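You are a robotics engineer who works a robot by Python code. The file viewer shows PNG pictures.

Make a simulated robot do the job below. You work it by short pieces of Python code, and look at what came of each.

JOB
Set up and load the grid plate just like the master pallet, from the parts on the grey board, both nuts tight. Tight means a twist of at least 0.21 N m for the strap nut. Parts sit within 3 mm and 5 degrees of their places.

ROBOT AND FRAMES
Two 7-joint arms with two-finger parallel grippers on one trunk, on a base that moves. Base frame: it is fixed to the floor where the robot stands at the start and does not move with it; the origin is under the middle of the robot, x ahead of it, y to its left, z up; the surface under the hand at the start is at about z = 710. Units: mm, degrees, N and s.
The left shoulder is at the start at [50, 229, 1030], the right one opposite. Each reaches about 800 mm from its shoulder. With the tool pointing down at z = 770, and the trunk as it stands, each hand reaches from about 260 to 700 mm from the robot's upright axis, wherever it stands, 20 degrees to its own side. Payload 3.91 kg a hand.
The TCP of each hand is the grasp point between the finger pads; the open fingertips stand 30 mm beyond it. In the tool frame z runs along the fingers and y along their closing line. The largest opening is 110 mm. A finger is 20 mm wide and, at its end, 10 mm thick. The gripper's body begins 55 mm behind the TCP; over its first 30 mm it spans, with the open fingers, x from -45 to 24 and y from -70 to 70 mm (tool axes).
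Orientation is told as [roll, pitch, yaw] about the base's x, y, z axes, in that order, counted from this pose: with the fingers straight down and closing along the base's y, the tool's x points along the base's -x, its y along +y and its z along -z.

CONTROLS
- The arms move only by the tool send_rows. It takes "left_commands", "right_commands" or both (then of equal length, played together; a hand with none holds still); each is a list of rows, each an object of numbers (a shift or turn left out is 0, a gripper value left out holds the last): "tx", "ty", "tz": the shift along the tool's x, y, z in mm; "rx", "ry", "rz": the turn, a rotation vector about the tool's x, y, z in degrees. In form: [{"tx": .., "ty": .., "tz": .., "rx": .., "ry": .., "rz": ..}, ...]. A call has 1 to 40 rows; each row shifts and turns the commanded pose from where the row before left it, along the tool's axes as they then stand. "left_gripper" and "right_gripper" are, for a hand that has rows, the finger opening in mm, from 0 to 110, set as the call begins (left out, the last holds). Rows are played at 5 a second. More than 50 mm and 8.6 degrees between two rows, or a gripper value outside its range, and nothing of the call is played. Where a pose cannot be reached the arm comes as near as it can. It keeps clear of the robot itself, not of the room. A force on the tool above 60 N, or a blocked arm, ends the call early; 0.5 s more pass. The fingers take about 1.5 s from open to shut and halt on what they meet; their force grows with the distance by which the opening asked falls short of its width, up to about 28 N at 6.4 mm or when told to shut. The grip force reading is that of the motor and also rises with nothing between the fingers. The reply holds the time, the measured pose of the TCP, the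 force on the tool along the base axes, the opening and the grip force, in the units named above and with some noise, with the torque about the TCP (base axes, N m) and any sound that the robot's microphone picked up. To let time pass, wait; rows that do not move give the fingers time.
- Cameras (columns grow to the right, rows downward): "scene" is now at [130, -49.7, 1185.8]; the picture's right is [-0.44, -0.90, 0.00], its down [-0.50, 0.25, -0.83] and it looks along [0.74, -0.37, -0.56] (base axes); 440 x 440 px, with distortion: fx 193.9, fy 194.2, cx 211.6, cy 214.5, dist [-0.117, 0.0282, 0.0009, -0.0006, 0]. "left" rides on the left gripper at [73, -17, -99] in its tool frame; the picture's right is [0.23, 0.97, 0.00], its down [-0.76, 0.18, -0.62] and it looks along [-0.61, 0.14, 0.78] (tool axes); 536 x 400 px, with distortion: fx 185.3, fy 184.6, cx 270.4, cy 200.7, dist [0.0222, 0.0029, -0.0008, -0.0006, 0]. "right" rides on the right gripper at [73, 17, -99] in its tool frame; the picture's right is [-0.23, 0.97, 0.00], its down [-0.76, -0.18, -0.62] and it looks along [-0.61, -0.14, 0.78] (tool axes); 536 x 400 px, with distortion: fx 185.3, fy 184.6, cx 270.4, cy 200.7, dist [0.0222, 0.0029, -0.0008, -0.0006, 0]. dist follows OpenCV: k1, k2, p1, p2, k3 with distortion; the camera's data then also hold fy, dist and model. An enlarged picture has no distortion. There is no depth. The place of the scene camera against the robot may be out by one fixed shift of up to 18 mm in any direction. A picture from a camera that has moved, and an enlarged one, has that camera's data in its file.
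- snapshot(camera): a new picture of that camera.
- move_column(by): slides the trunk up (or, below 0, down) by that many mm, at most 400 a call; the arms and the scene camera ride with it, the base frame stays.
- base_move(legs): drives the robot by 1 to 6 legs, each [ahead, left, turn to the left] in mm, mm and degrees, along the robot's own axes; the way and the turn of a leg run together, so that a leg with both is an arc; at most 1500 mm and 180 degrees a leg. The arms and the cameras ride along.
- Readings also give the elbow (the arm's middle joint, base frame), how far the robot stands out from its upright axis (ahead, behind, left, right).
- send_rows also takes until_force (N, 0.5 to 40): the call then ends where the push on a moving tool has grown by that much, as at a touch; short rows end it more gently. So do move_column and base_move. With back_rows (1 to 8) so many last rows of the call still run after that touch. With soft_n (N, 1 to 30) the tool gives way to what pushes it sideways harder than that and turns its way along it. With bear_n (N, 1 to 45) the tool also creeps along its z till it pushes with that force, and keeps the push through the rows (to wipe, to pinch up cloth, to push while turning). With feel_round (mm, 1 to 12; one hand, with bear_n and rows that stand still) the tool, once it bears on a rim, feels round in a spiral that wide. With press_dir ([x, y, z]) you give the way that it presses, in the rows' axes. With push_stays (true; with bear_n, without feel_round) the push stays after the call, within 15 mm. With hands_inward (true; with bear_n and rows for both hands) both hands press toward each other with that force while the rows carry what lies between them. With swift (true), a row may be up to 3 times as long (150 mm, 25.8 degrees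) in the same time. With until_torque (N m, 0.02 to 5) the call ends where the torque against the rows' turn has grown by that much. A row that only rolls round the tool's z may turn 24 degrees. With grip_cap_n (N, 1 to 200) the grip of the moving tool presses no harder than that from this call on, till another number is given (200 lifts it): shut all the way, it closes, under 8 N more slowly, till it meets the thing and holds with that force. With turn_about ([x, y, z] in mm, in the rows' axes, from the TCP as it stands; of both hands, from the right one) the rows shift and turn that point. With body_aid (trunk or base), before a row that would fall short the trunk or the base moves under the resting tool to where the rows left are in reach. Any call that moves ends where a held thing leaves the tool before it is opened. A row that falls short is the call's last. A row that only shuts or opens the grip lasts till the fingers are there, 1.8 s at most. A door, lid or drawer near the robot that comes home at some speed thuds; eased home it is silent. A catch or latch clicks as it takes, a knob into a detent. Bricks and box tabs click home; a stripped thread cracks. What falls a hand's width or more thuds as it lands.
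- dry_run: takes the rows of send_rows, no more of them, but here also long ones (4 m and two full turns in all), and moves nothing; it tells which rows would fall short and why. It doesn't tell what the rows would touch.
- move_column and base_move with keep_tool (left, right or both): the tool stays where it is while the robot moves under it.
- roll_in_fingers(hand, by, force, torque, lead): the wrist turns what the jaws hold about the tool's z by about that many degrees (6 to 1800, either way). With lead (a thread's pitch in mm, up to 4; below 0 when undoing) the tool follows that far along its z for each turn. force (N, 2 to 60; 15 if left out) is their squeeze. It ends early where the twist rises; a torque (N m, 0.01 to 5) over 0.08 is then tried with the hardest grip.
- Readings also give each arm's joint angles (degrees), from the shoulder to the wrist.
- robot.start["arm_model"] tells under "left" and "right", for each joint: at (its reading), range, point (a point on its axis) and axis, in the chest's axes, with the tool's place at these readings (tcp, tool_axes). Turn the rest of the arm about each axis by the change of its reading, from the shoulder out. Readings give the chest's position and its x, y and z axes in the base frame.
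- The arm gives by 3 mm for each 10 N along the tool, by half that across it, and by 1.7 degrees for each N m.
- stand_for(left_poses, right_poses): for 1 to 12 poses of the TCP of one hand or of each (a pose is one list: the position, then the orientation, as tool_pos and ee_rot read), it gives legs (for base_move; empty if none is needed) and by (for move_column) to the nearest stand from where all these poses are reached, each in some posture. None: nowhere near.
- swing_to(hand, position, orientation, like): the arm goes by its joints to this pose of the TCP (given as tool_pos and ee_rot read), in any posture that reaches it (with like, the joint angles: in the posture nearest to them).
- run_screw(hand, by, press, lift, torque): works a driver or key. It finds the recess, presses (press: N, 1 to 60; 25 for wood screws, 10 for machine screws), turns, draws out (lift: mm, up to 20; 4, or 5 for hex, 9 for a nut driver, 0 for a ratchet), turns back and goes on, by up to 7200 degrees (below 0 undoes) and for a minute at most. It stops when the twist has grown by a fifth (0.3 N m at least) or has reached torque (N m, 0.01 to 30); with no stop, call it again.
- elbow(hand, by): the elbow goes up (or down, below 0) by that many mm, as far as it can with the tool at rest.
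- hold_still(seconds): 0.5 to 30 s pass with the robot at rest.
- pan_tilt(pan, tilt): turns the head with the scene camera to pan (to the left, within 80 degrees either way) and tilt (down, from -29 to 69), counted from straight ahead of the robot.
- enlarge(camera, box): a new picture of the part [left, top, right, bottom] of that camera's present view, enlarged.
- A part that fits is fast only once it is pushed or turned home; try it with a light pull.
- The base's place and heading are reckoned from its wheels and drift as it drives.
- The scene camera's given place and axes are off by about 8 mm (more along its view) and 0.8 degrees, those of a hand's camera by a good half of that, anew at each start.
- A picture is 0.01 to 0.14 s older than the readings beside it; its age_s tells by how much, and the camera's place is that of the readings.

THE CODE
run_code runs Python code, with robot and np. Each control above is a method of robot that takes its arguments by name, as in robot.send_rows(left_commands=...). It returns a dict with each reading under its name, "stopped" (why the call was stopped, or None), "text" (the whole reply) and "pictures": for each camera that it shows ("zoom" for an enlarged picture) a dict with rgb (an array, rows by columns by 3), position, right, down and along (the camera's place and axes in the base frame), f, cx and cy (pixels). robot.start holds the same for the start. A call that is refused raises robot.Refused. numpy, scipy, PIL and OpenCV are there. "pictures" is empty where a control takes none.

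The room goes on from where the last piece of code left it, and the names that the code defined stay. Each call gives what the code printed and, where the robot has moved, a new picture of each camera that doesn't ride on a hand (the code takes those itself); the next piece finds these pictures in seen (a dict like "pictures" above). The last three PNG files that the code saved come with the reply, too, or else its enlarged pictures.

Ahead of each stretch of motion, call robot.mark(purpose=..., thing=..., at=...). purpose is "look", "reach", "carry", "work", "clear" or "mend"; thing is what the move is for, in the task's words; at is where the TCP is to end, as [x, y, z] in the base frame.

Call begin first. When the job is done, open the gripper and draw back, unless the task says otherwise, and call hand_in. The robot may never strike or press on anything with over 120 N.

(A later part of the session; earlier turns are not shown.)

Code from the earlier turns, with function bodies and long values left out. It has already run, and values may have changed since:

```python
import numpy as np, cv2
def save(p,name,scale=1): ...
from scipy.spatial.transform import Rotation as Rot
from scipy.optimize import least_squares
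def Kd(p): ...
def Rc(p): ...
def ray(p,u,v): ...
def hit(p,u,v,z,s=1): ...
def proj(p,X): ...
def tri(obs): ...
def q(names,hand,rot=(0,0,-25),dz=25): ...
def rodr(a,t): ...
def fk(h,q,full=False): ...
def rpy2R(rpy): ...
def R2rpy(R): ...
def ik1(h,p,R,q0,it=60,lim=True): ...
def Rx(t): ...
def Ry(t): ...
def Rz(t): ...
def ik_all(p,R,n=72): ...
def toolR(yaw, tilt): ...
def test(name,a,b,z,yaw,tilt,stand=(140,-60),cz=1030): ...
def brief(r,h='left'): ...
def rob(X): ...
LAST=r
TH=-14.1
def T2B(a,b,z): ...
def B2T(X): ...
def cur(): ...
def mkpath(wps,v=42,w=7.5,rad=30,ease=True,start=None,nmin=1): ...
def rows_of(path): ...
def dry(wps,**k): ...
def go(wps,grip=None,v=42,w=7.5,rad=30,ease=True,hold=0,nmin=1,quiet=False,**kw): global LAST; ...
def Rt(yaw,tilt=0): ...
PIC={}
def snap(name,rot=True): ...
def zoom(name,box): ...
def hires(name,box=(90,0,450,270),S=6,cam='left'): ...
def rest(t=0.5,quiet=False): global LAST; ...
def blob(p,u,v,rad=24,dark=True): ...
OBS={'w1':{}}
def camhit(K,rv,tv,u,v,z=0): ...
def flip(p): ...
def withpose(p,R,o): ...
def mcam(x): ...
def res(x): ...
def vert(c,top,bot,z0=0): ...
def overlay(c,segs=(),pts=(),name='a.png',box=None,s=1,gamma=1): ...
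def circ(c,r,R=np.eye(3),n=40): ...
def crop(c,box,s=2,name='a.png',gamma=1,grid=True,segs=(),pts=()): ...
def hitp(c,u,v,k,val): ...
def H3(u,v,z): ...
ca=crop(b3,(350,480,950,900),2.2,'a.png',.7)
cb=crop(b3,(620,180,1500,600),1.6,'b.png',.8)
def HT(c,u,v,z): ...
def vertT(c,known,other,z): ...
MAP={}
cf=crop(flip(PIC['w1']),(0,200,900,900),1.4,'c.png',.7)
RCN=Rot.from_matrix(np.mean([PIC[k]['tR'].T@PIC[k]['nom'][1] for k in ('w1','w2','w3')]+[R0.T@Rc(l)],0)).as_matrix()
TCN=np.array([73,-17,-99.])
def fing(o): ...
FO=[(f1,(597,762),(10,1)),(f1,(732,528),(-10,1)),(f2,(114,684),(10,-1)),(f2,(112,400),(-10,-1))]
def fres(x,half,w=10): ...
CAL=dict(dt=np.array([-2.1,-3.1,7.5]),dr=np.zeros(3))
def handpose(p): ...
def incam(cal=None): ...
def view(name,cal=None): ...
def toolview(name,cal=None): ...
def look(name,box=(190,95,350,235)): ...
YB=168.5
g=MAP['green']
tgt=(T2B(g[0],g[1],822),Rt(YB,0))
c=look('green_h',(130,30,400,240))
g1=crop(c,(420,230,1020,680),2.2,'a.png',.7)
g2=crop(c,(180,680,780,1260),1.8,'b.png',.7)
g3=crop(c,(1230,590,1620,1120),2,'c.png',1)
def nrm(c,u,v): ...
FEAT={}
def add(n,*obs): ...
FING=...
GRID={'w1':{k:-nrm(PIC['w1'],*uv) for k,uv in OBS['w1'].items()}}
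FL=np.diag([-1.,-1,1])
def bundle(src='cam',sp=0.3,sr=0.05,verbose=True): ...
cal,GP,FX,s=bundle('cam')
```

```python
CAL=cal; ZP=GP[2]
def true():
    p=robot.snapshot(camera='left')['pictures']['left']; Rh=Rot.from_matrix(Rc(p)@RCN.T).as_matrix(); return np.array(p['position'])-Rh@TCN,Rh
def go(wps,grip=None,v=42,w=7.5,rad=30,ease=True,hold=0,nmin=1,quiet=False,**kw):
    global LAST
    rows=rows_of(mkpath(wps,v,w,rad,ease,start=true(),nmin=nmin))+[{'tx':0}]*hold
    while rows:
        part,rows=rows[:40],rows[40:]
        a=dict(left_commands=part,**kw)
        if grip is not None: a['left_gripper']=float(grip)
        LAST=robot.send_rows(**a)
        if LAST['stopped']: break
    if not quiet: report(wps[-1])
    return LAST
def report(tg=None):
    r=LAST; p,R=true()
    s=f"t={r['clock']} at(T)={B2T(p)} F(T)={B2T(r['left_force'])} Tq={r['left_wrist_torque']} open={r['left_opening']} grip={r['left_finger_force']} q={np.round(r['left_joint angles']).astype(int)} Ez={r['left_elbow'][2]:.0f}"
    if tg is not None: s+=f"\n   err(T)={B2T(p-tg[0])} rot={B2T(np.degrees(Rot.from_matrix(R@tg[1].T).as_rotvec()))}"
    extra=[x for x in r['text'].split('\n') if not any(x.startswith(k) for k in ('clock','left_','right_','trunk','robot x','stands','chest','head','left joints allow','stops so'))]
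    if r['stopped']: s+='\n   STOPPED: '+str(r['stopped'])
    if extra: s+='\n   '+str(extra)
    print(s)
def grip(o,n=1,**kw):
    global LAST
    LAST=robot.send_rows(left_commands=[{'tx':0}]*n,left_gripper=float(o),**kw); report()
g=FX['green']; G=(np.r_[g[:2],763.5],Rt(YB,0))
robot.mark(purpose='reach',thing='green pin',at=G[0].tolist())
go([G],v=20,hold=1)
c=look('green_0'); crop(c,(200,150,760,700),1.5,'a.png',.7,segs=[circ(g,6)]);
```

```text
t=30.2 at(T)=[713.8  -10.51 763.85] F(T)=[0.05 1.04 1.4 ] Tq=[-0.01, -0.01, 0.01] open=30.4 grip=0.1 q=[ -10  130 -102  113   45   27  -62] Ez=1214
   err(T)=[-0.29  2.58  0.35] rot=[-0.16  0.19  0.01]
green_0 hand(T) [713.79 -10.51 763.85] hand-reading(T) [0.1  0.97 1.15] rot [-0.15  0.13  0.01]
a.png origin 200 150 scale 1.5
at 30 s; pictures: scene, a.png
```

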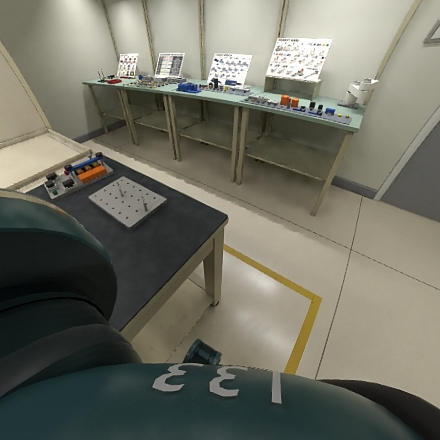

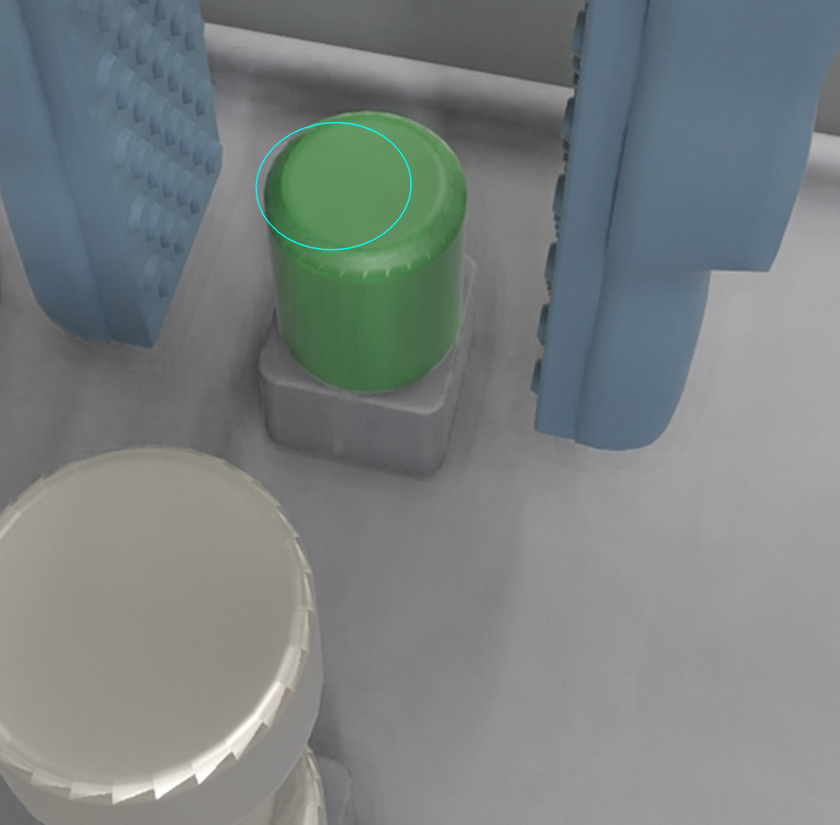

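```python
print(LAST['text'])
rest(0.5,True); report(G); print(LAST['robot x, y, heading'],LAST['chest position'],LAST['chest axes'])
c=look('green_0'); g0=crop(c,(200,150,760,700),1.5,'a.png',.7,segs=[circ(g,6)]);
```

```text
clock: 30.2
left_tool_pos: [689.4, -185.0, 762.7]
left_ee_rot: [0.0, -0.1, 154.4]
left_force: [0.3, 1.0, 1.4]
left_wrist_torque: [-0.01, -0.01, 0.01]
left_opening: 30.4
left_finger_force: 0.1
left_joint angles: [-9.9, 130.2, -101.8, 112.7, 45.4, 26.9, -62.5]
left_elbow: [562.0, -261.5, 1213.6]
right_tool_pos: [-303.9, -316.4, 1065.1]
right_ee_rot: [0.0, 0.0, -103.2]
right_force: [0.5, -0.7, -0.5]
right_wrist_torque: [0.0, 0.02, -0.01]
right_opening: 110.0
right_finger_force: 0.0
right_joint angles: [-1.3, 118.7, 27.9, 111.3, -53.2, 100.9, -147.4]
right_elbow: [-384.4, -35.4, 1184.6]
left joints allow a turn about the tool's z of: [200.0, -250.0]
trunk travel left (down, up): [-250.0, 253.0]
robot x, y, heading: [112.9, -76.6, -103.1]
stands out: [373.0, 295.0, 685.0, 570.0]
chest position: [113.9, -78.0, 1030.4]
chest axes: [[-0.2274, -0.9738, 0.0], [0.9738, -0.2274, 0.0], [0.0, 0.0, 1.0]]
head pan, tilt: [35.0, 45.0]
stops so far: 1
t=30.7 at(T)=[713.66 -10.48 763.97] F(T)=[ 0.63  0.36 -0.1 ] Tq=[-0.02, -0.02, 0.02] open=30.4 grip=0.1 q=[ -10  130 -102  113   45   27  -62] Ez=1214
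   err(T)=[-0.43  2.62  0.47] rot=[-0.17  0.2   0.03]
[112.9, -76.6, -103.1] [113.9, -78.0, 1030.3] [[-0.2274, -0.9738, 0.0], [0.9738, -0.2274, 0.0], [0.0, 0.0, 1.0]]
green_0 hand(T) [713.66 -10.48 763.96] hand-reading(T) [0.18 0.95 1.16] rot [-0.07  0.1  -0.07]
a.png origin 200 150 scale 1.5
at 31 s; pictures: scene, a.png
```

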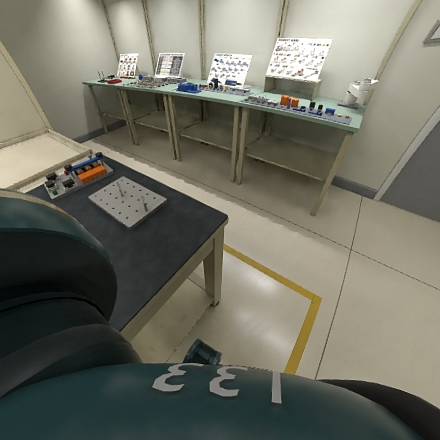

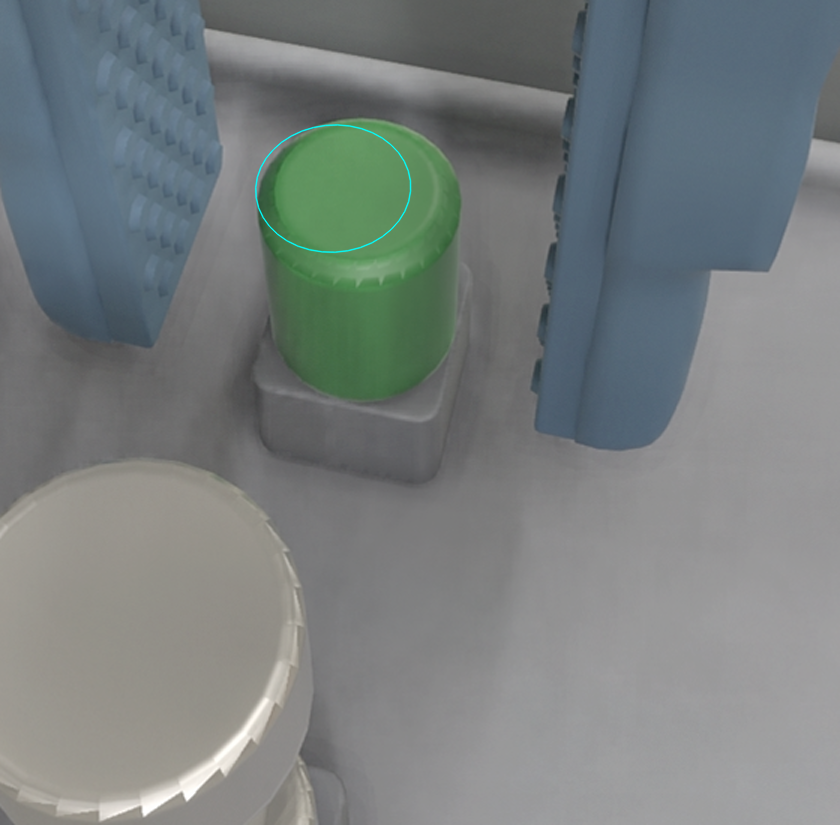

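```python
def intool(name,X): th_,Rh=handpose(PIC[name]); return Rh.T@(X-th_)
X=hit(g0,353,187,749.9); print(B2T(X),intool('green_0',X))
c=look('green_0',(130,30,400,240)); overlay(c,[circ(FX['green'],6),circ(FX['jack'],8)],[FX[n] for n in FX],s=.85);
```

```text
[714.11 -11.53 749.9 ] [ 0.69  0.88 14.06]
green_0 hand(T) [713.66 -10.48 763.96] hand-reading(T) [0.18 0.95 1.16] rot [-0.07  0.1  -0.07]
at 31 s; pictures: a.png
```

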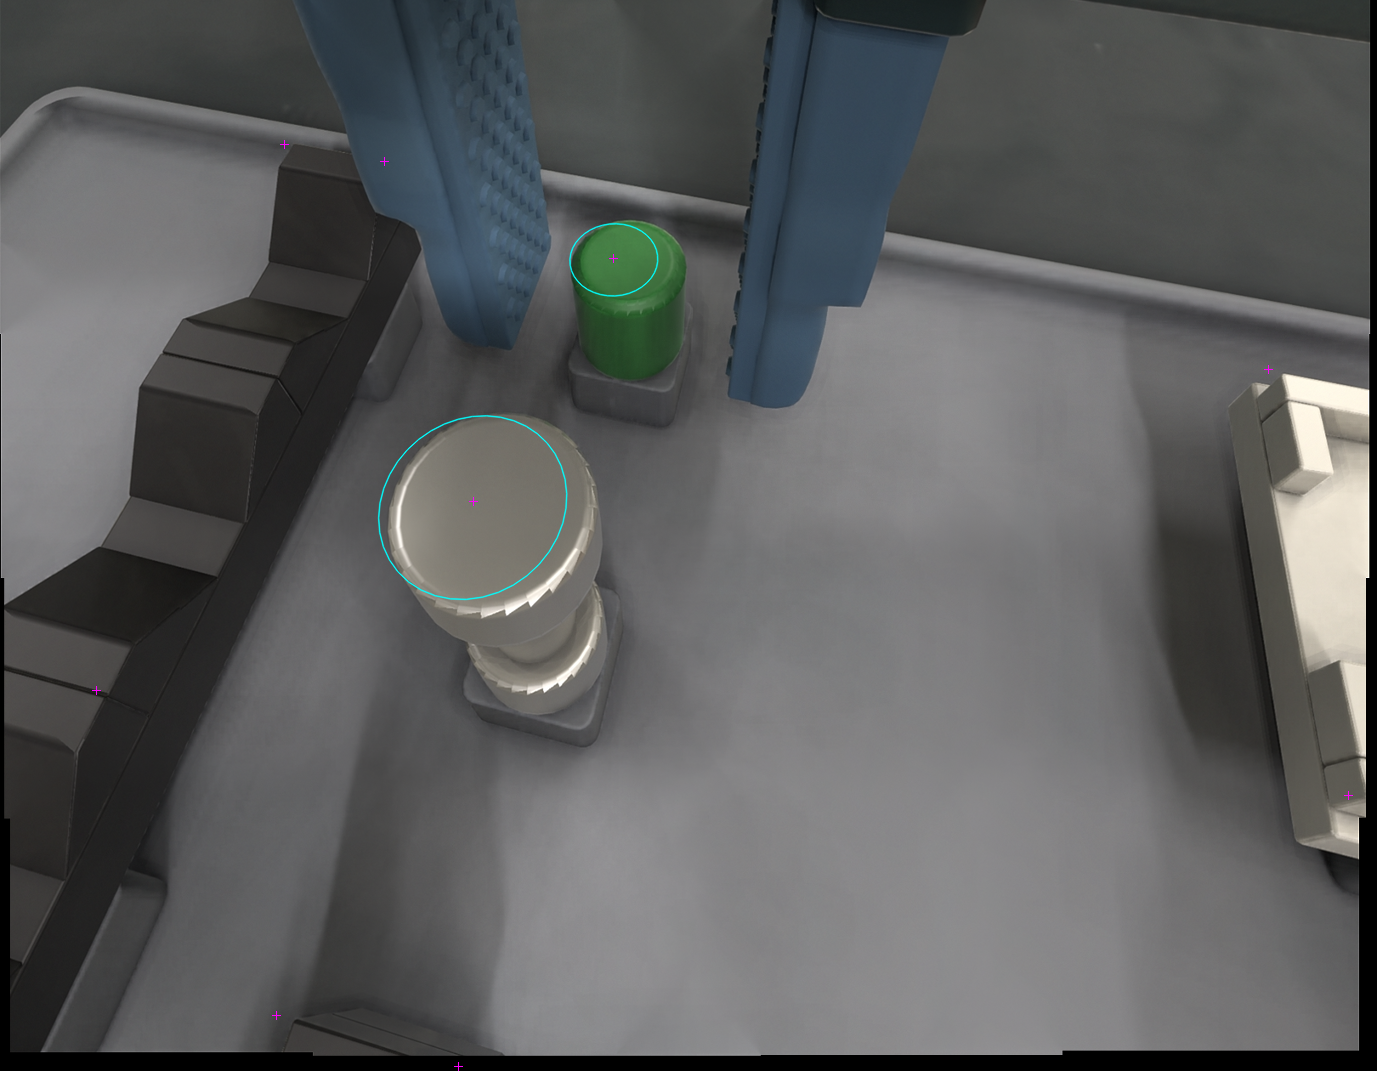

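```python
h0=overlay(c,name=None,s=.85); c85=dict(c); c85['f']=c['f']*.85; c85['cx']=(c['cx']+.5)*.85-.5; c85['cy']=(c['cy']+.5)*.85-.5
add('green',('green_0',g0,(353,187))); add('jack',('green_0',c85,(495,508))); add('v1a',('green_0',c85,(294,145))); add('v1d',('green_0',c85,(105,696))); add('n1a',('green_0',c85,(1284,374))); add('v2a',('green_0',c85,(294,1020))); add('n1c',('green_0',c85,(1366,800)))
FEAT['n1c'].pop()
LAST=robot.send_rows(left_commands=[{'tx':0.6,'ty':0.9}]+[{'tx':0}]*7,left_gripper=0); report()
c=look('green_g'); gg=crop(toolview('green_g'),(200,150,760,700),1.5,'a.png',.7,segs=[circ([0,0,14],6),circ([0,0,34],8)]);
cal2,GP2,FX2,s=bundle('cam',sp=1.0,sr=.1)
```

```text
t=32.4 at(T)=[714.24 -12.55 764.23] F(T)=[ 1.26 -0.1  -0.6 ] Tq=[0.02, -0.03, -0.02] open=14.5 grip=28.2 q=[ -10  130 -102  113   45   27  -62] Ez=1214
green_g hand(T) [714.24 -12.55 764.23] hand-reading(T) [0.61 0.7  0.53] rot [ 0.07  0.12 -0.01]
a.png origin 200 150 scale 1.5
cam cost 20.269603922580778 dt [-1.62 -3.23  6.6 ] dr [ 0.17  0.05 -0.26] w,e [9.76 0.87] grid [ 566.95 -501.49  725.8    -0.     -0.    -14.01]
 fing [ 0.04 -1.18  0.06  0.15 -0.14 -0.18  0.68 -1.68 -0.2   0.07 -0.56  1.01  0.23  3.25]
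   green_0 [-0.66 -0.95 -0.37  0.05 -0.03  0.04]
   green_h [ 0.24  0.6   0.17 -0.09 -0.   -0.04]
   w1 [-0.1   0.21 -0.33 -0.02  0.03  0.  ]
   w3 [ 0.46 -0.03  0.57  0.1   0.01 -0.  ]
at 32 s; pictures: scene, a.png
```

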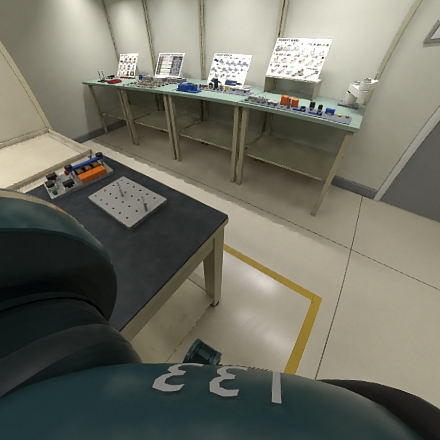

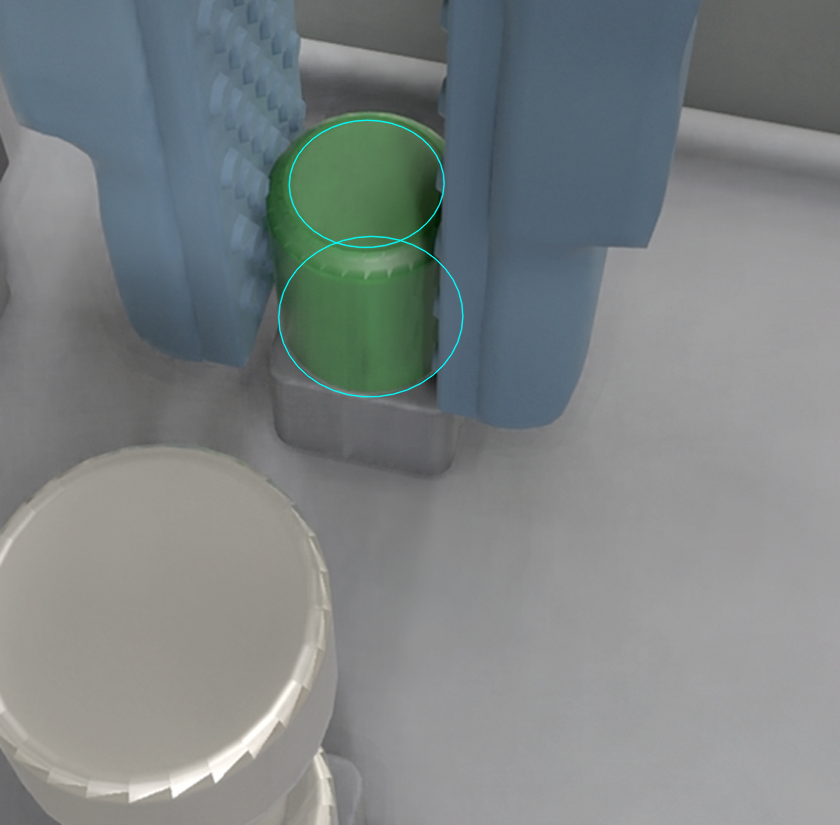

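```python
CAL=cal2; GP=GP2; ZP=GP[2]; RG=Rz(GP[5]); YP=180+GP[5]-TH
def PL(u,v,z=0): return GP[:3]+RG@np.array([u,v,z],float)
def toPL(X): return RG.T@(np.asarray(X)-GP[:3])
from scipy import ndimage as ni
FREE={(i,j) for i in range(6) for j in range(4)}
def holefit(c,X,r0=4.2,rng=3.0):
    # rectify a patch on the plate plane and fit the dark disc
    s=0.1; n=int(9/s); gx,gy=np.meshgrid(np.arange(-n,n+1)*s,np.arange(-n,n+1)*s)
    P=X+np.c_[gx.ravel(),gy.ravel(),0*gx.ravel()]; uv=proj(c,P).astype(np.float32).reshape(2*n+1,2*n+1,2)
    Hh,W=c['rgb'].shape[:2]
    if uv[...,0].min()<15 or uv[...,1].min()<15 or uv[...,0].max()>W-15 or uv[...,1].max()>Hh-15: return None
    g=cv2.remap(c['rgb'],uv[...,0],uv[...,1],cv2.INTER_LINEAR).astype(np.float32).mean(2)
    g=np.log(ni.gaussian_filter(g,1.2)+8)
    th=np.linspace(0,2*np.pi,48,endpoint=False); best=None
    def samp(x,y): return ni.map_coordinates(g,[y/s+n,x/s+n],order=1,mode='nearest')
    ox,oy=np.meshgrid(np.arange(-rng,rng+.01,.25),np.arange(-rng,rng+.01,.25)); ox=ox.ravel()[:,None];oy=oy.ravel()[:,None]
    sc=np.clip(samp(ox+(r0+.6)*np.cos(th),oy+(r0+.6)*np.sin(th))-samp(ox+(r0-.6)*np.cos(th),oy+(r0-.6)*np.sin(th)),-.3,.35).mean(1)
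    k=sc.argmax(); x0,y0=ox[k,0],oy[k,0]
    rr=np.arange(r0-.9,r0+.9,.05); prof=np.exp(samp(x0+rr[:,None]*np.cos(th),y0+rr[:,None]*np.sin(th))); d=np.diff(prof,axis=0); kk=d.argmax(0)
    ok=(prof[-1]>prof[0]*1.25)&(kk>1)&(kk<len(rr)-3)
    if ok.sum()<22: return None
    re=rr[kk]+.025; px=(x0+re*np.cos(th))[ok]; py=(y0+re*np.sin(th))[ok]
    f=least_squares(lambda z:np.hypot(px-z[0],py-z[1])-z[2],[x0,y0,r0],loss='cauchy',f_scale=.08)
    inl=(np.abs(f.fun)<.15).sum()
    if inl<24 or abs(f.x[2]-r0)>.35: return None
    return proj(c,X+[f.x[0],f.x[1],0])[0],f.x,inl
def platefix(name,extra=(),verbose=True,holes=None):
    c=view(name); ob={}
    for (i,j) in sorted(holes or FREE):
        h=holefit(c,PL(40*i,-40*j))
        if h is not None: ob[(i,j)]=h
    th_,Rh=handpose(PIC[name]); t,R=incam()
    X=np.array([PL(40*i,-40*j) for i,j in ob]+[e[0] for e in extra]); M=np.array([nrm(c,*h[0]) for h in ob.values()]+[e[1] for e in extra])
    def pose(x): return th_+x[:3],Rot.from_rotvec(np.radians(x[3:])).as_matrix()@Rh
    def res(x):
        p,R_=pose(x); Y=(X-(p+R_@t))@(R_@R@FL)
        return np.r_[((Y[:,:2]/Y[:,2:]-M)*1112/.7).ravel(),x[:3]/1.5,x[3:]/.15]
    s=least_squares(res,np.zeros(6),loss='soft_l1'); p,R_=pose(s.x)
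    PIC[name]['fix']=(p,R_); PIC[name]['holes']={k:nrm(c,*h[0]) for k,h in ob.items()}
    if verbose: print(f' platefix {name}: {list(ob)} r={np.mean([h[1][2] for h in ob.values()]) if ob else 0:.2f} corr(T)={B2T(s.x[:3])} rot={B2T(s.x[3:])} rms={np.sqrt((s.fun[:-6]**2).mean())*.7:.2f}px  hand(PL)={toPL(p)}')
    return p,R_
def fview(name):
    p,Rh=PIC[name]['fix']; t,R=incam(); return flip(withpose(PIC[name],Rh@R,p+Rh@t))
p0,R_0=true()
tg=(PL(200,0,34+12+14),Rt(YP,0))
robot.mark(purpose='carry',thing='green pin',at=PL(200,0,34).tolist())
go([(p0+[0,0,18],R_0)],v=12,ease=False)
```

```text
t=33.2 at(T)=[715.51 -12.75 781.83] F(T)=[-0.02  0.1  -0.3 ] Tq=[0.0, 0.0, -0.01] open=14.5 grip=28.4 q=[ -12  133 -102  113   44   30  -61] Ez=1224
   err(T)=[ 1.27 -0.21 -0.4 ] rot=[-0.08 -0.08  0.03]
at 33 s; pictures: scene
```

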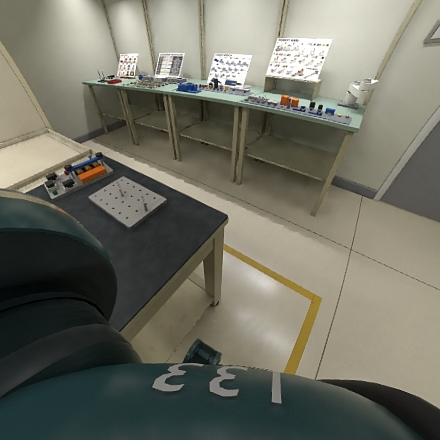

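```python
p0,R_0=true()
way=[(np.r_[p0[:2],850],R_0),(np.r_[tg[0][:2],850],tg[1]),tg]
d=dry(way)
if 'every row' in d['text']:
    go(way,hold=3)
    c=look('green_p',(130,30,400,240)); platefix('green_p')
    cf_=fview('green_p'); ph,Rh=PIC['green_p']['fix']
    overlay(cf_,[circ(PL(40*i,-40*j),4.2) for i,j in FREE]+[circ(ph+Rh@[0,0,z_],r_) for z_,r_ in ((14,6),(34,8))],s=.85);
```

```text
14 rows: every row is in reach
t=37.0 at(T)=[ 871.21 -349.15  785.49] F(T)=[1.09 0.17 0.2 ] Tq=[-0.01, -0.01, 0.03] open=14.5 grip=27.6 q=[-58 126 -36  48  10  60  22] Ez=1108
   err(T)=[-0.82 -1.2  -0.31] rot=[ 0.18 -0.04 -0.13]
green_p hand(T) [ 871.22 -349.15  785.49] hand-reading(T) [1.51 0.2  0.19] rot [-0.01  0.06  0.06]
 platefix green_p: [(4, 2), (4, 3), (5, 0), (5, 1), (5, 2)] r=4.16 corr(T)=[-0.68  0.42  0.68] rot=[-0.01  0.02  0.09] rms=0.10px  hand(PL)=[198.49  -0.78  60.37]
at 37 s; pictures: scene, a.png
```

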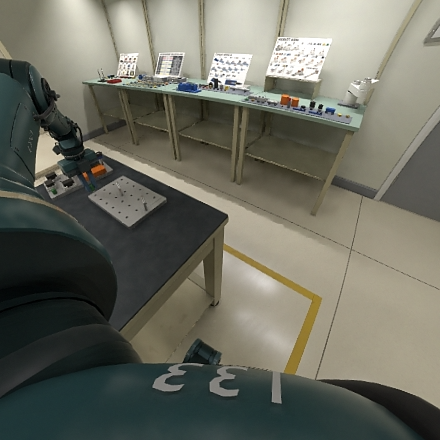

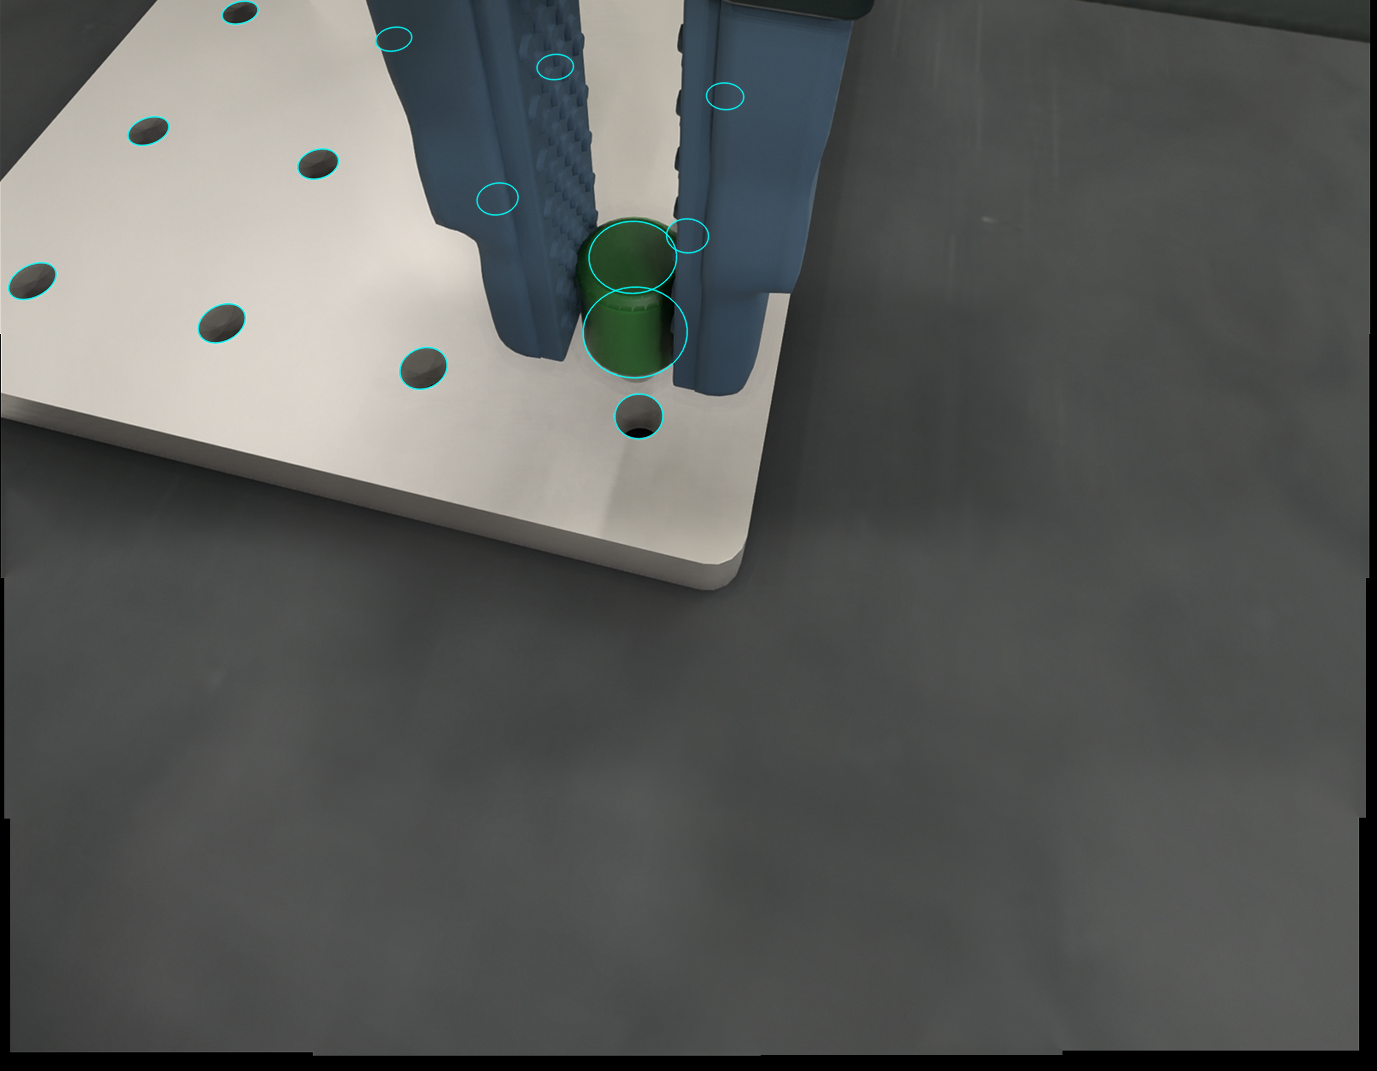

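```python
def go(wps,grip=None,v=42,w=7.5,rad=30,ease=True,hold=0,nmin=1,quiet=False,start=None,**kw):
    global LAST,OFF
    t_=true(); st=start or t_
    OFF=(st[0]-t_[0],st[1]@t_[1].T)
    rows=rows_of(mkpath(wps,v,w,rad,ease,start=st,nmin=nmin))+[{'tx':0}]*hold
    while rows:
        part,rows=rows[:40],rows[40:]
        a=dict(left_commands=part,**kw)
        if grip is not None: a['left_gripper']=float(grip)
        LAST=robot.send_rows(**a)
        if LAST['stopped']: break
    if not quiet: report((wps[-1][0]-OFF[0],OFF[1].T@wps[-1][1]))
    return LAST
tv_=toolview('green_p'); k1=crop(tv_,(640,230,860,540),4,'a.png',.7,segs=[circ([0,0,14],6),circ([0,0,34],8),circ([0,0,43],4)])
go([(PL(200,0,47.5),Rt(YP,0))],start=PIC['green_p']['fix'],v=7,ease=False,hold=3)
c=look('green_p2',(130,30,400,240)); platefix('green_p2')
k2=crop(fview('green_p2'),(640,230,860,540),4,'b.png',.7,segs=[circ(PL(200,0),4.16)])
```

```text
a.png origin 640 230 scale 4
t=38.1 at(T)=[ 872.42 -346.41  772.27] F(T)=[0.46 0.63 0.1 ] Tq=[0.0, -0.03, 0.0] open=14.5 grip=28.4 q=[-60 124 -32  47   6  59  24] Ez=1099
   err(T)=[-0.3   1.96 -0.35] rot=[ 0.14 -0.05 -0.13]
green_p2 hand(T) [ 872.42 -346.41  772.26] hand-reading(T) [0.22 1.79 0.36] rot [-0.04  0.04 -0.03]
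 platefix green_p2: [(4, 2), (4, 3), (5, 1), (5, 2)] r=4.17 corr(T)=[-0.71 -1.48  0.56] rot=[-0.01 -0.    0.03] rms=0.06px  hand(PL)=[199.68   0.05  47.02]
b.png origin 640 230 scale 4
at 38 s; pictures: scene, a.png, b.png
```

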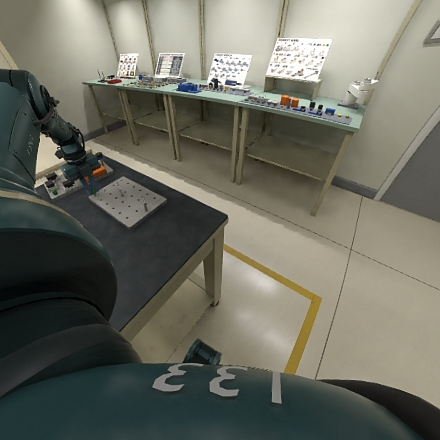

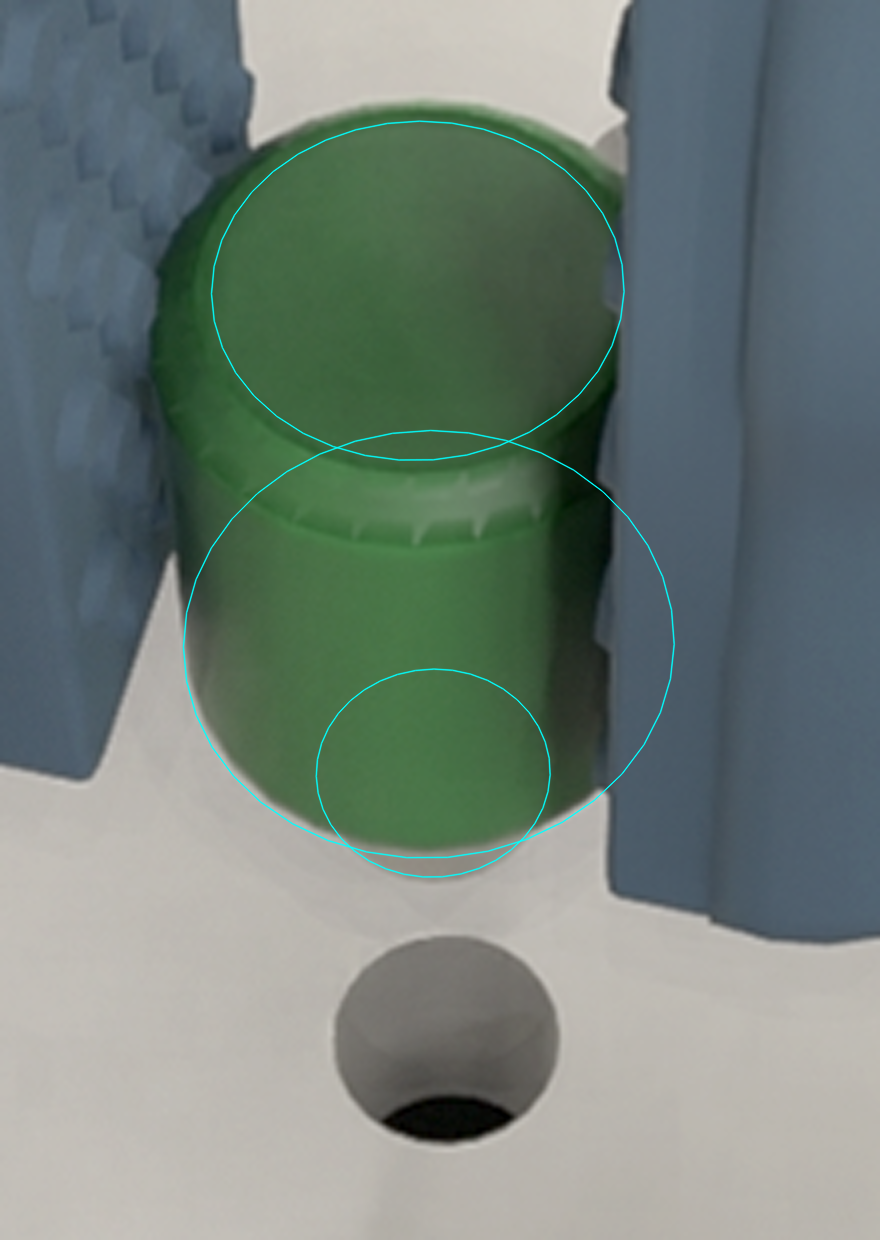

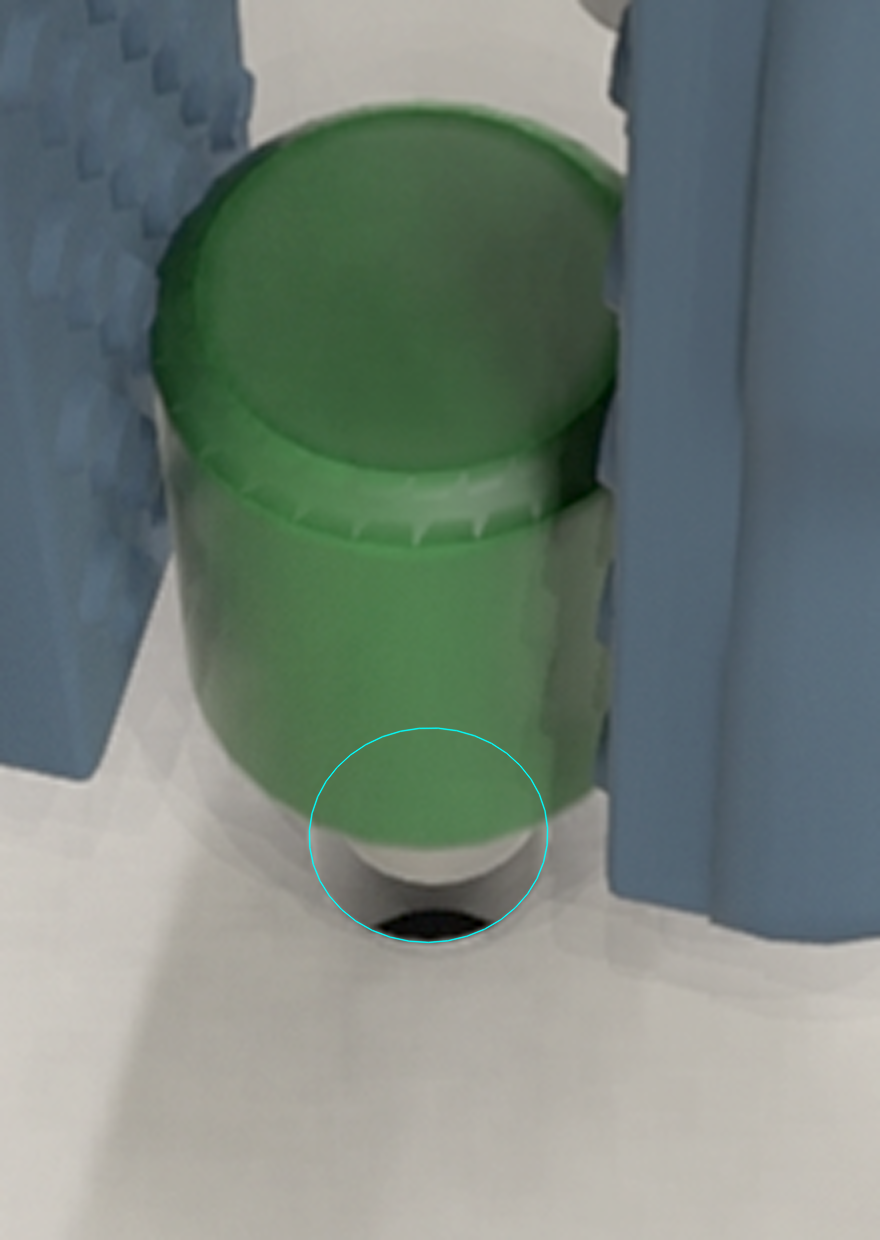

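```python
go([(PL(200,0,32.5),Rt(YP,0))],start=PIC['green_p2']['fix'],v=2.5,ease=False,until_force=6)
c=look('green_p3',(130,30,400,240)); platefix('green_p3')
k2=crop(fview('green_p3'),(560,200,940,560),2.5,'b.png',.7,segs=[circ(PL(200,0),8),circ(PL(200,0,20),6)])
```

```text
t=39.5 at(T)=[ 872.01 -347.89  759.74] F(T)=[-0.61 -0.46  2.6 ] Tq=[0.02, 0.01, 0.01] open=14.5 grip=28.4 q=[-62 122 -28  46   3  58  25] Ez=1088
   err(T)=[-0.73 -1.42  1.99] rot=[ 0.19 -0.08 -0.17]
green_p3 hand(T) [ 872.01 -347.9   759.74] hand-reading(T) [2.11 0.58 0.94] rot [ 0.01  0.02 -0.01]
 platefix green_p3: [(4, 2), (5, 1), (5, 2)] r=4.16 corr(T)=[-0.46 -0.54  1.01] rot=[-0.03  0.    0.  ] rms=0.07px  hand(PL)=[199.51  -0.49  34.95]
b.png origin 560 200 scale 2.5
at 40 s; pictures: scene, b.png
```

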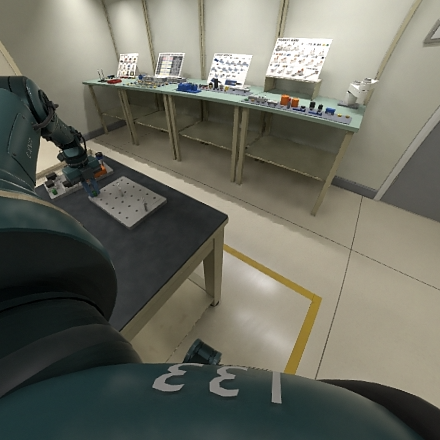

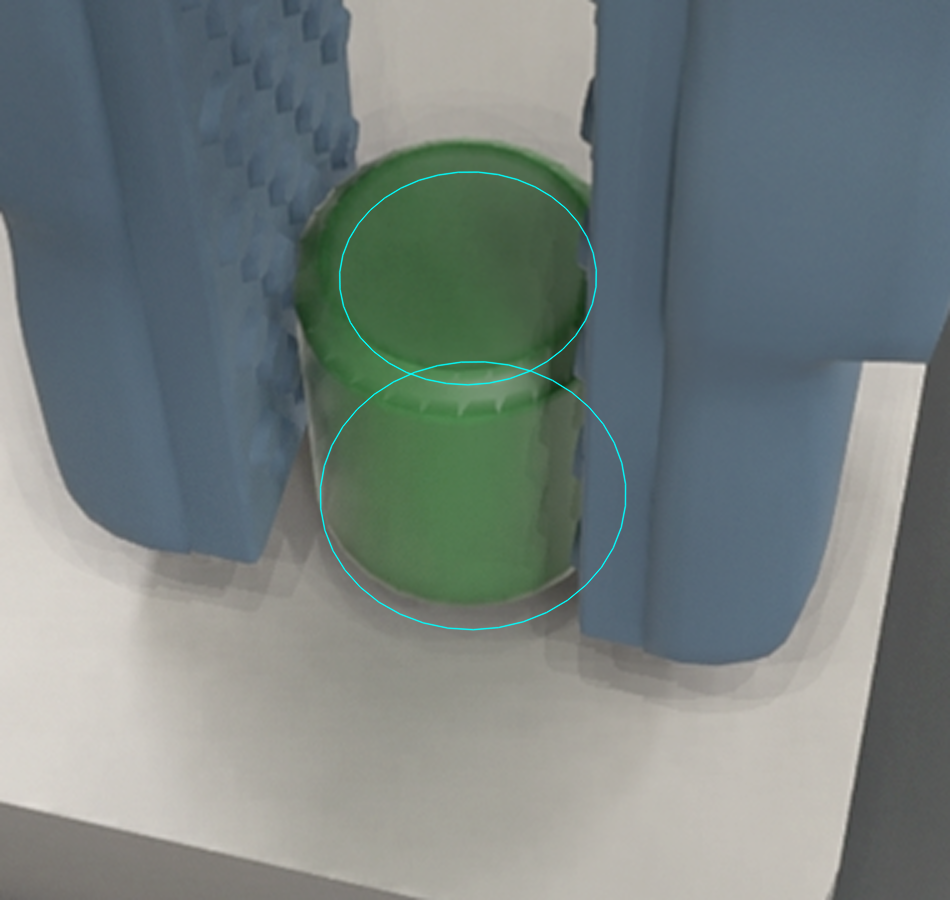

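```python
LAST=robot.send_rows(left_commands=[{'tz':1},{'tz':1},{'tx':0},{'tx':0},{'tx':0}],until_force=10); report()
c=look('green_p3',(130,30,400,240)); platefix('green_p3')
k2=crop(fview('green_p3'),(560,200,940,560),2.5,'b.png',.7,segs=[circ(PL(200,0),8),circ(PL(200,0,20),6)])
```

```text
t=40.7 at(T)=[ 872.15 -348.05  759.74] F(T)=[0.22 2.01 5.8 ] Tq=[0.02, 0.04, 0.01] open=14.5 grip=27.9 q=[-62 122 -27  46   3  58  25] Ez=1086
green_p3 hand(T) [ 872.15 -348.05  759.74] hand-reading(T) [2.1  0.59 1.04] rot [0.16 0.07 0.07]
 platefix green_p3: [(4, 2), (5, 1), (5, 2)] r=4.18 corr(T)=[-0.4  -0.44  0.31] rot=[-0.01 -0.   -0.01] rms=0.06px  hand(PL)=[199.72  -0.54  34.25]
b.png origin 560 200 scale 2.5
at 41 s; pictures: scene, b.png
```

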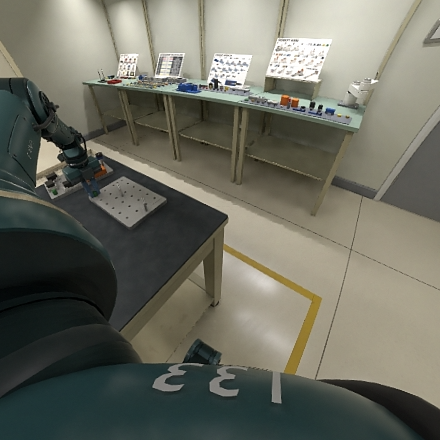

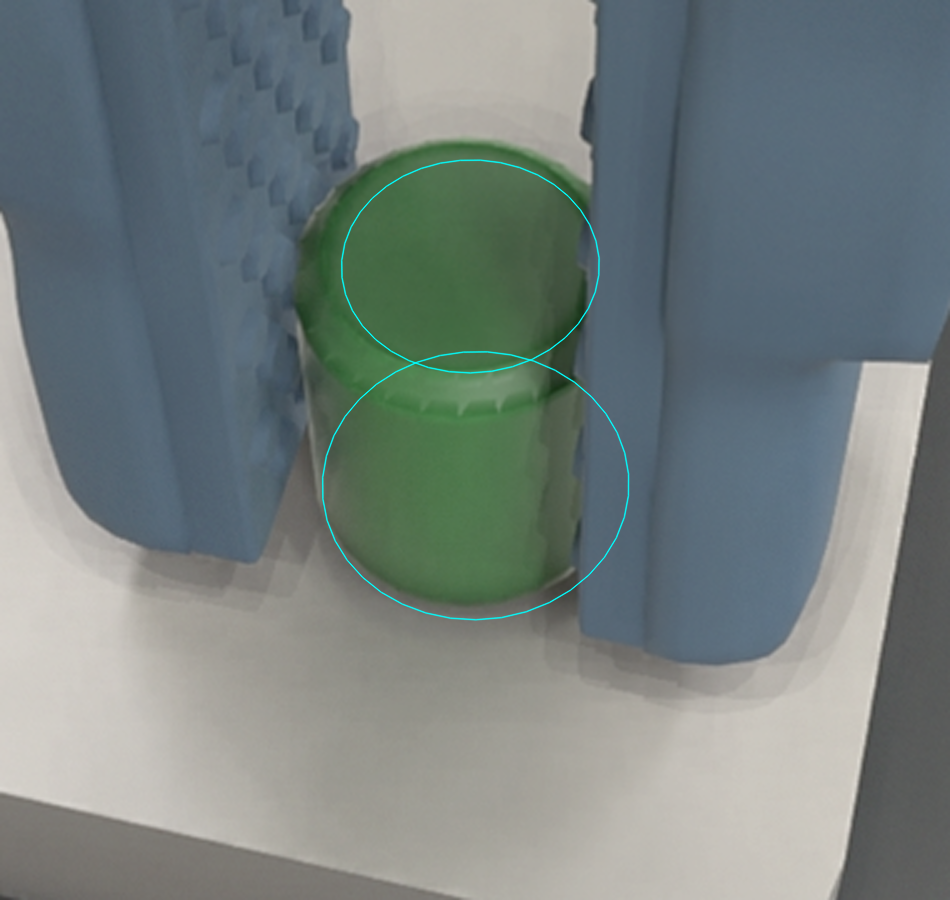

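```python
from scipy.optimize import minimize
FREE.discard((5,0)); FX=FX2
def release(o,back=2.5,d=None):
    global LAST
    p,R=true(); t=R.T@np.array([0,0,back])
    LAST=robot.send_rows(left_commands=[dict(tx=t[0],ty=t[1],tz=t[2]),{'tx':0},{'tx':0}],left_gripper=float(o)); report()
def samples(segs,step=1.0):
    P=[];Tn=[]
    for s in segs:
        s=np.array(s,float)
        for a_,b_ in zip(s[:-1],s[1:]):
            L=np.linalg.norm(b_-a_); n=max(1,int(round(L/step)))
            for k in range(n): P.append(a_+(b_-a_)*(k+.5)/n); Tn.append((b_-a_)/L)
    return np.array(P),np.array(Tn)
def pin(c,X): 
    Y=(X-c['position'])@Rc(c); return Y[...,:2]/Y[...,2:]*c['f']+[c['cx'],c['cy']]
def grads(c,sig):
    key=('g',sig)
    if key not in c:
        im=np.log(c['rgb'].astype(np.float32)+12); im=cv2.GaussianBlur(im,(0,0),sig)
        c[key]=(cv2.Sobel(im,cv2.CV_32F,1,0,ksize=3)/8*sig,cv2.Sobel(im,cv2.CV_32F,0,1,ksize=3)/8*sig)
    return c[key]
def escore(c,P,Tn,sig,cap):
    uv=pin(c,P); d=pin(c,P+Tn*.2)-uv; d/=np.linalg.norm(d,axis=-1,keepdims=True)+1e-9
    gx,gy=grads(c,sig); u=uv[...,0].astype(np.float32).reshape(1,-1); v=uv[...,1].astype(np.float32).reshape(1,-1)
    ax=np.stack([ni.map_coordinates(gx[...,k],[v[0],u[0]],order=1) for k in range(3)],1); ay=np.stack([ni.map_coordinates(gy[...,k],[v[0],u[0]],order=1) for k in range(3)],1)
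    g=np.sqrt(((-ax*d[:,1:2]+ay*d[:,0:1])**2).mean(1)); return (g/(g+cap)).mean()
def efit(c,segs,t0,R0_,free='xyr',rng=3,step=1.0,cap=.05):
    # segs: object-frame polylines; free: shifts x,y,z (object axes), r = yaw, p = pitch about y, q = roll about x
    P,Tn=samples(segs,step); idx=['xyzqpr'.index(k) for k in free]
    def pose(x):
        e=np.zeros(6); e[idx]=x; return t0+R0_@e[:3],R0_@Rot.from_rotvec(np.radians(e[3:])).as_matrix()
    def f(x,sig):
        t,R=pose(x); return -escore(c,P@R.T+t,Tn@R.T,sig,cap)
    x=np.zeros(len(idx))
    if rng>0:
        g=np.arange(-rng,rng+.01,.5); best=9
        for a_ in g:
            for b_ in (g if len(idx)>1 else [0]):
                y=np.zeros(len(idx)); y[0]=a_
                if len(idx)>1: y[1]=b_
                s=f(y,2.5)
                if s<best: best,x=s,y
    for sig,h in ((2.5,.5),(1.2,.15)):
        r=minimize(f,x,args=(sig,),method='Nelder-Mead',options=dict(initial_simplex=np.r_[[x],x+h*np.eye(len(x))],xatol=.01,fatol=1e-5)); x=r.x
    t,R=pose(x); print('  efit',dict(zip(free,np.round(x,2).tolist())),'score',round(-r.fun,2))
    return t,R,[np.array(s)@R.T+t for s in segs]
def arc(r,z,a0,a1,n=14):
    t=np.radians(np.linspace(a0,a1,n)); return np.c_[r*np.cos(t),r*np.sin(t),np.full(n,float(z))]
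def cylm(cam,r,z0,z1,ch=0,bottom=True,top=True,sides=(1,-1)):
    # cam: camera place in the object's frame; silhouette of an upright cylinder
    az=np.degrees(np.arctan2(cam[1],cam[0])); dd=np.hypot(cam[0],cam[1]); h=np.degrees(np.arccos(min(1,r/dd))); S=[]
    for s in sides:
        a=np.radians(az+s*h); S.append([[r*np.cos(a),r*np.sin(a),z0+ch],[r*np.cos(a),r*np.sin(a),z1-ch]])
    if top: S.append(arc(r,z1-ch,az+h,az+360-h))
    if bottom: S.append(arc(r,z0,az-h,az+h))
    return S
def boxm(cam,lo,hi,sil_only=False,nobottom=False):
    S=[]; vis=lambda k,s: (cam[k]>hi[k]) if s else (cam[k]<lo[k])
    for k in range(3):
        i,j=[m for m in range(3) if m!=k]
        for si in (0,1):
            for sj in (0,1):
                n=vis(i,si)+0+vis(j,sj)
                if n==0 or (sil_only and n==2): continue
                if nobottom and j==2 and sj==0: continue
                a=np.zeros(3);a[i]=(lo,hi)[si][i];a[j]=(lo,hi)[sj][j];b=a.copy();a[k]=lo[k];b[k]=hi[k]; S.append([a,b])
    return S
def show(c,segs,name='a.png',m=60,gamma=.7,size=900,pts=()):
    uv=np.concatenate([proj(c,s) for s in segs]); lo=uv.min(0)-m; hi=uv.max(0)+m; s=min(4,size/(hi-lo).max())
    return crop(c,(*lo,*hi),round(s,2),name,gamma,segs=segs,pts=pts)
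robot.mark(purpose='clear',thing='green pin',at=PL(200,0,100).tolist())
release(30,3)
j=FX['jack']; hov=(np.r_[j[:2],828],Rt(YB,0)); p0,R_0=true()
robot.mark(purpose='reach',thing='grey post',at=[j[0],j[1],792])
go([(np.r_[p0[:2],840],R_0),(np.r_[j[:2],850],hov[1]),hov],grip=32,hold=3)
c=look('jack_h',(130,30,400,240))
t0=np.r_[j[:2],730]; cam=c['position']-t0
jt,_,S=efit(c,cylm(cam,9,36.3,46.3,1,bottom=False)+cylm(cam,8,0,10,0,top=False),t0,np.eye(3),'xy'); show(c,S); print(B2T(jt))
```

```text
t=41.4 at(T)=[ 871.01 -348.5   758.12] F(T)=[ 0.44 -0.51  0.8 ] Tq=[0.03, 0.0, 0.01] open=29.9 grip=0.2 q=[-62 122 -28  46   3  58  25] Ez=1088
t=44.7 at(T)=[757.26 -19.5  827.48] F(T)=[-0.46 -0.63 -0.1 ] Tq=[0.02, 0.0, 0.02] open=31.6 grip=0.1 q=[  13  141 -103  105   -8   35  -15] Ez=1252
   err(T)=[-0.99  1.21 -0.52] rot=[-0.28  0.05  0.43]
jack_h hand(T) [757.26 -19.5  827.48] hand-reading(T) [-0.2   0.37  0.58] rot [-0.04  0.12 -0.07]
  efit {'x': -0.76, 'y': 0.53} score 0.59
a.png origin 622 340 scale 2.64
[757.38 -20.38 730.  ]
at 45 s; pictures: scene, a.png
```

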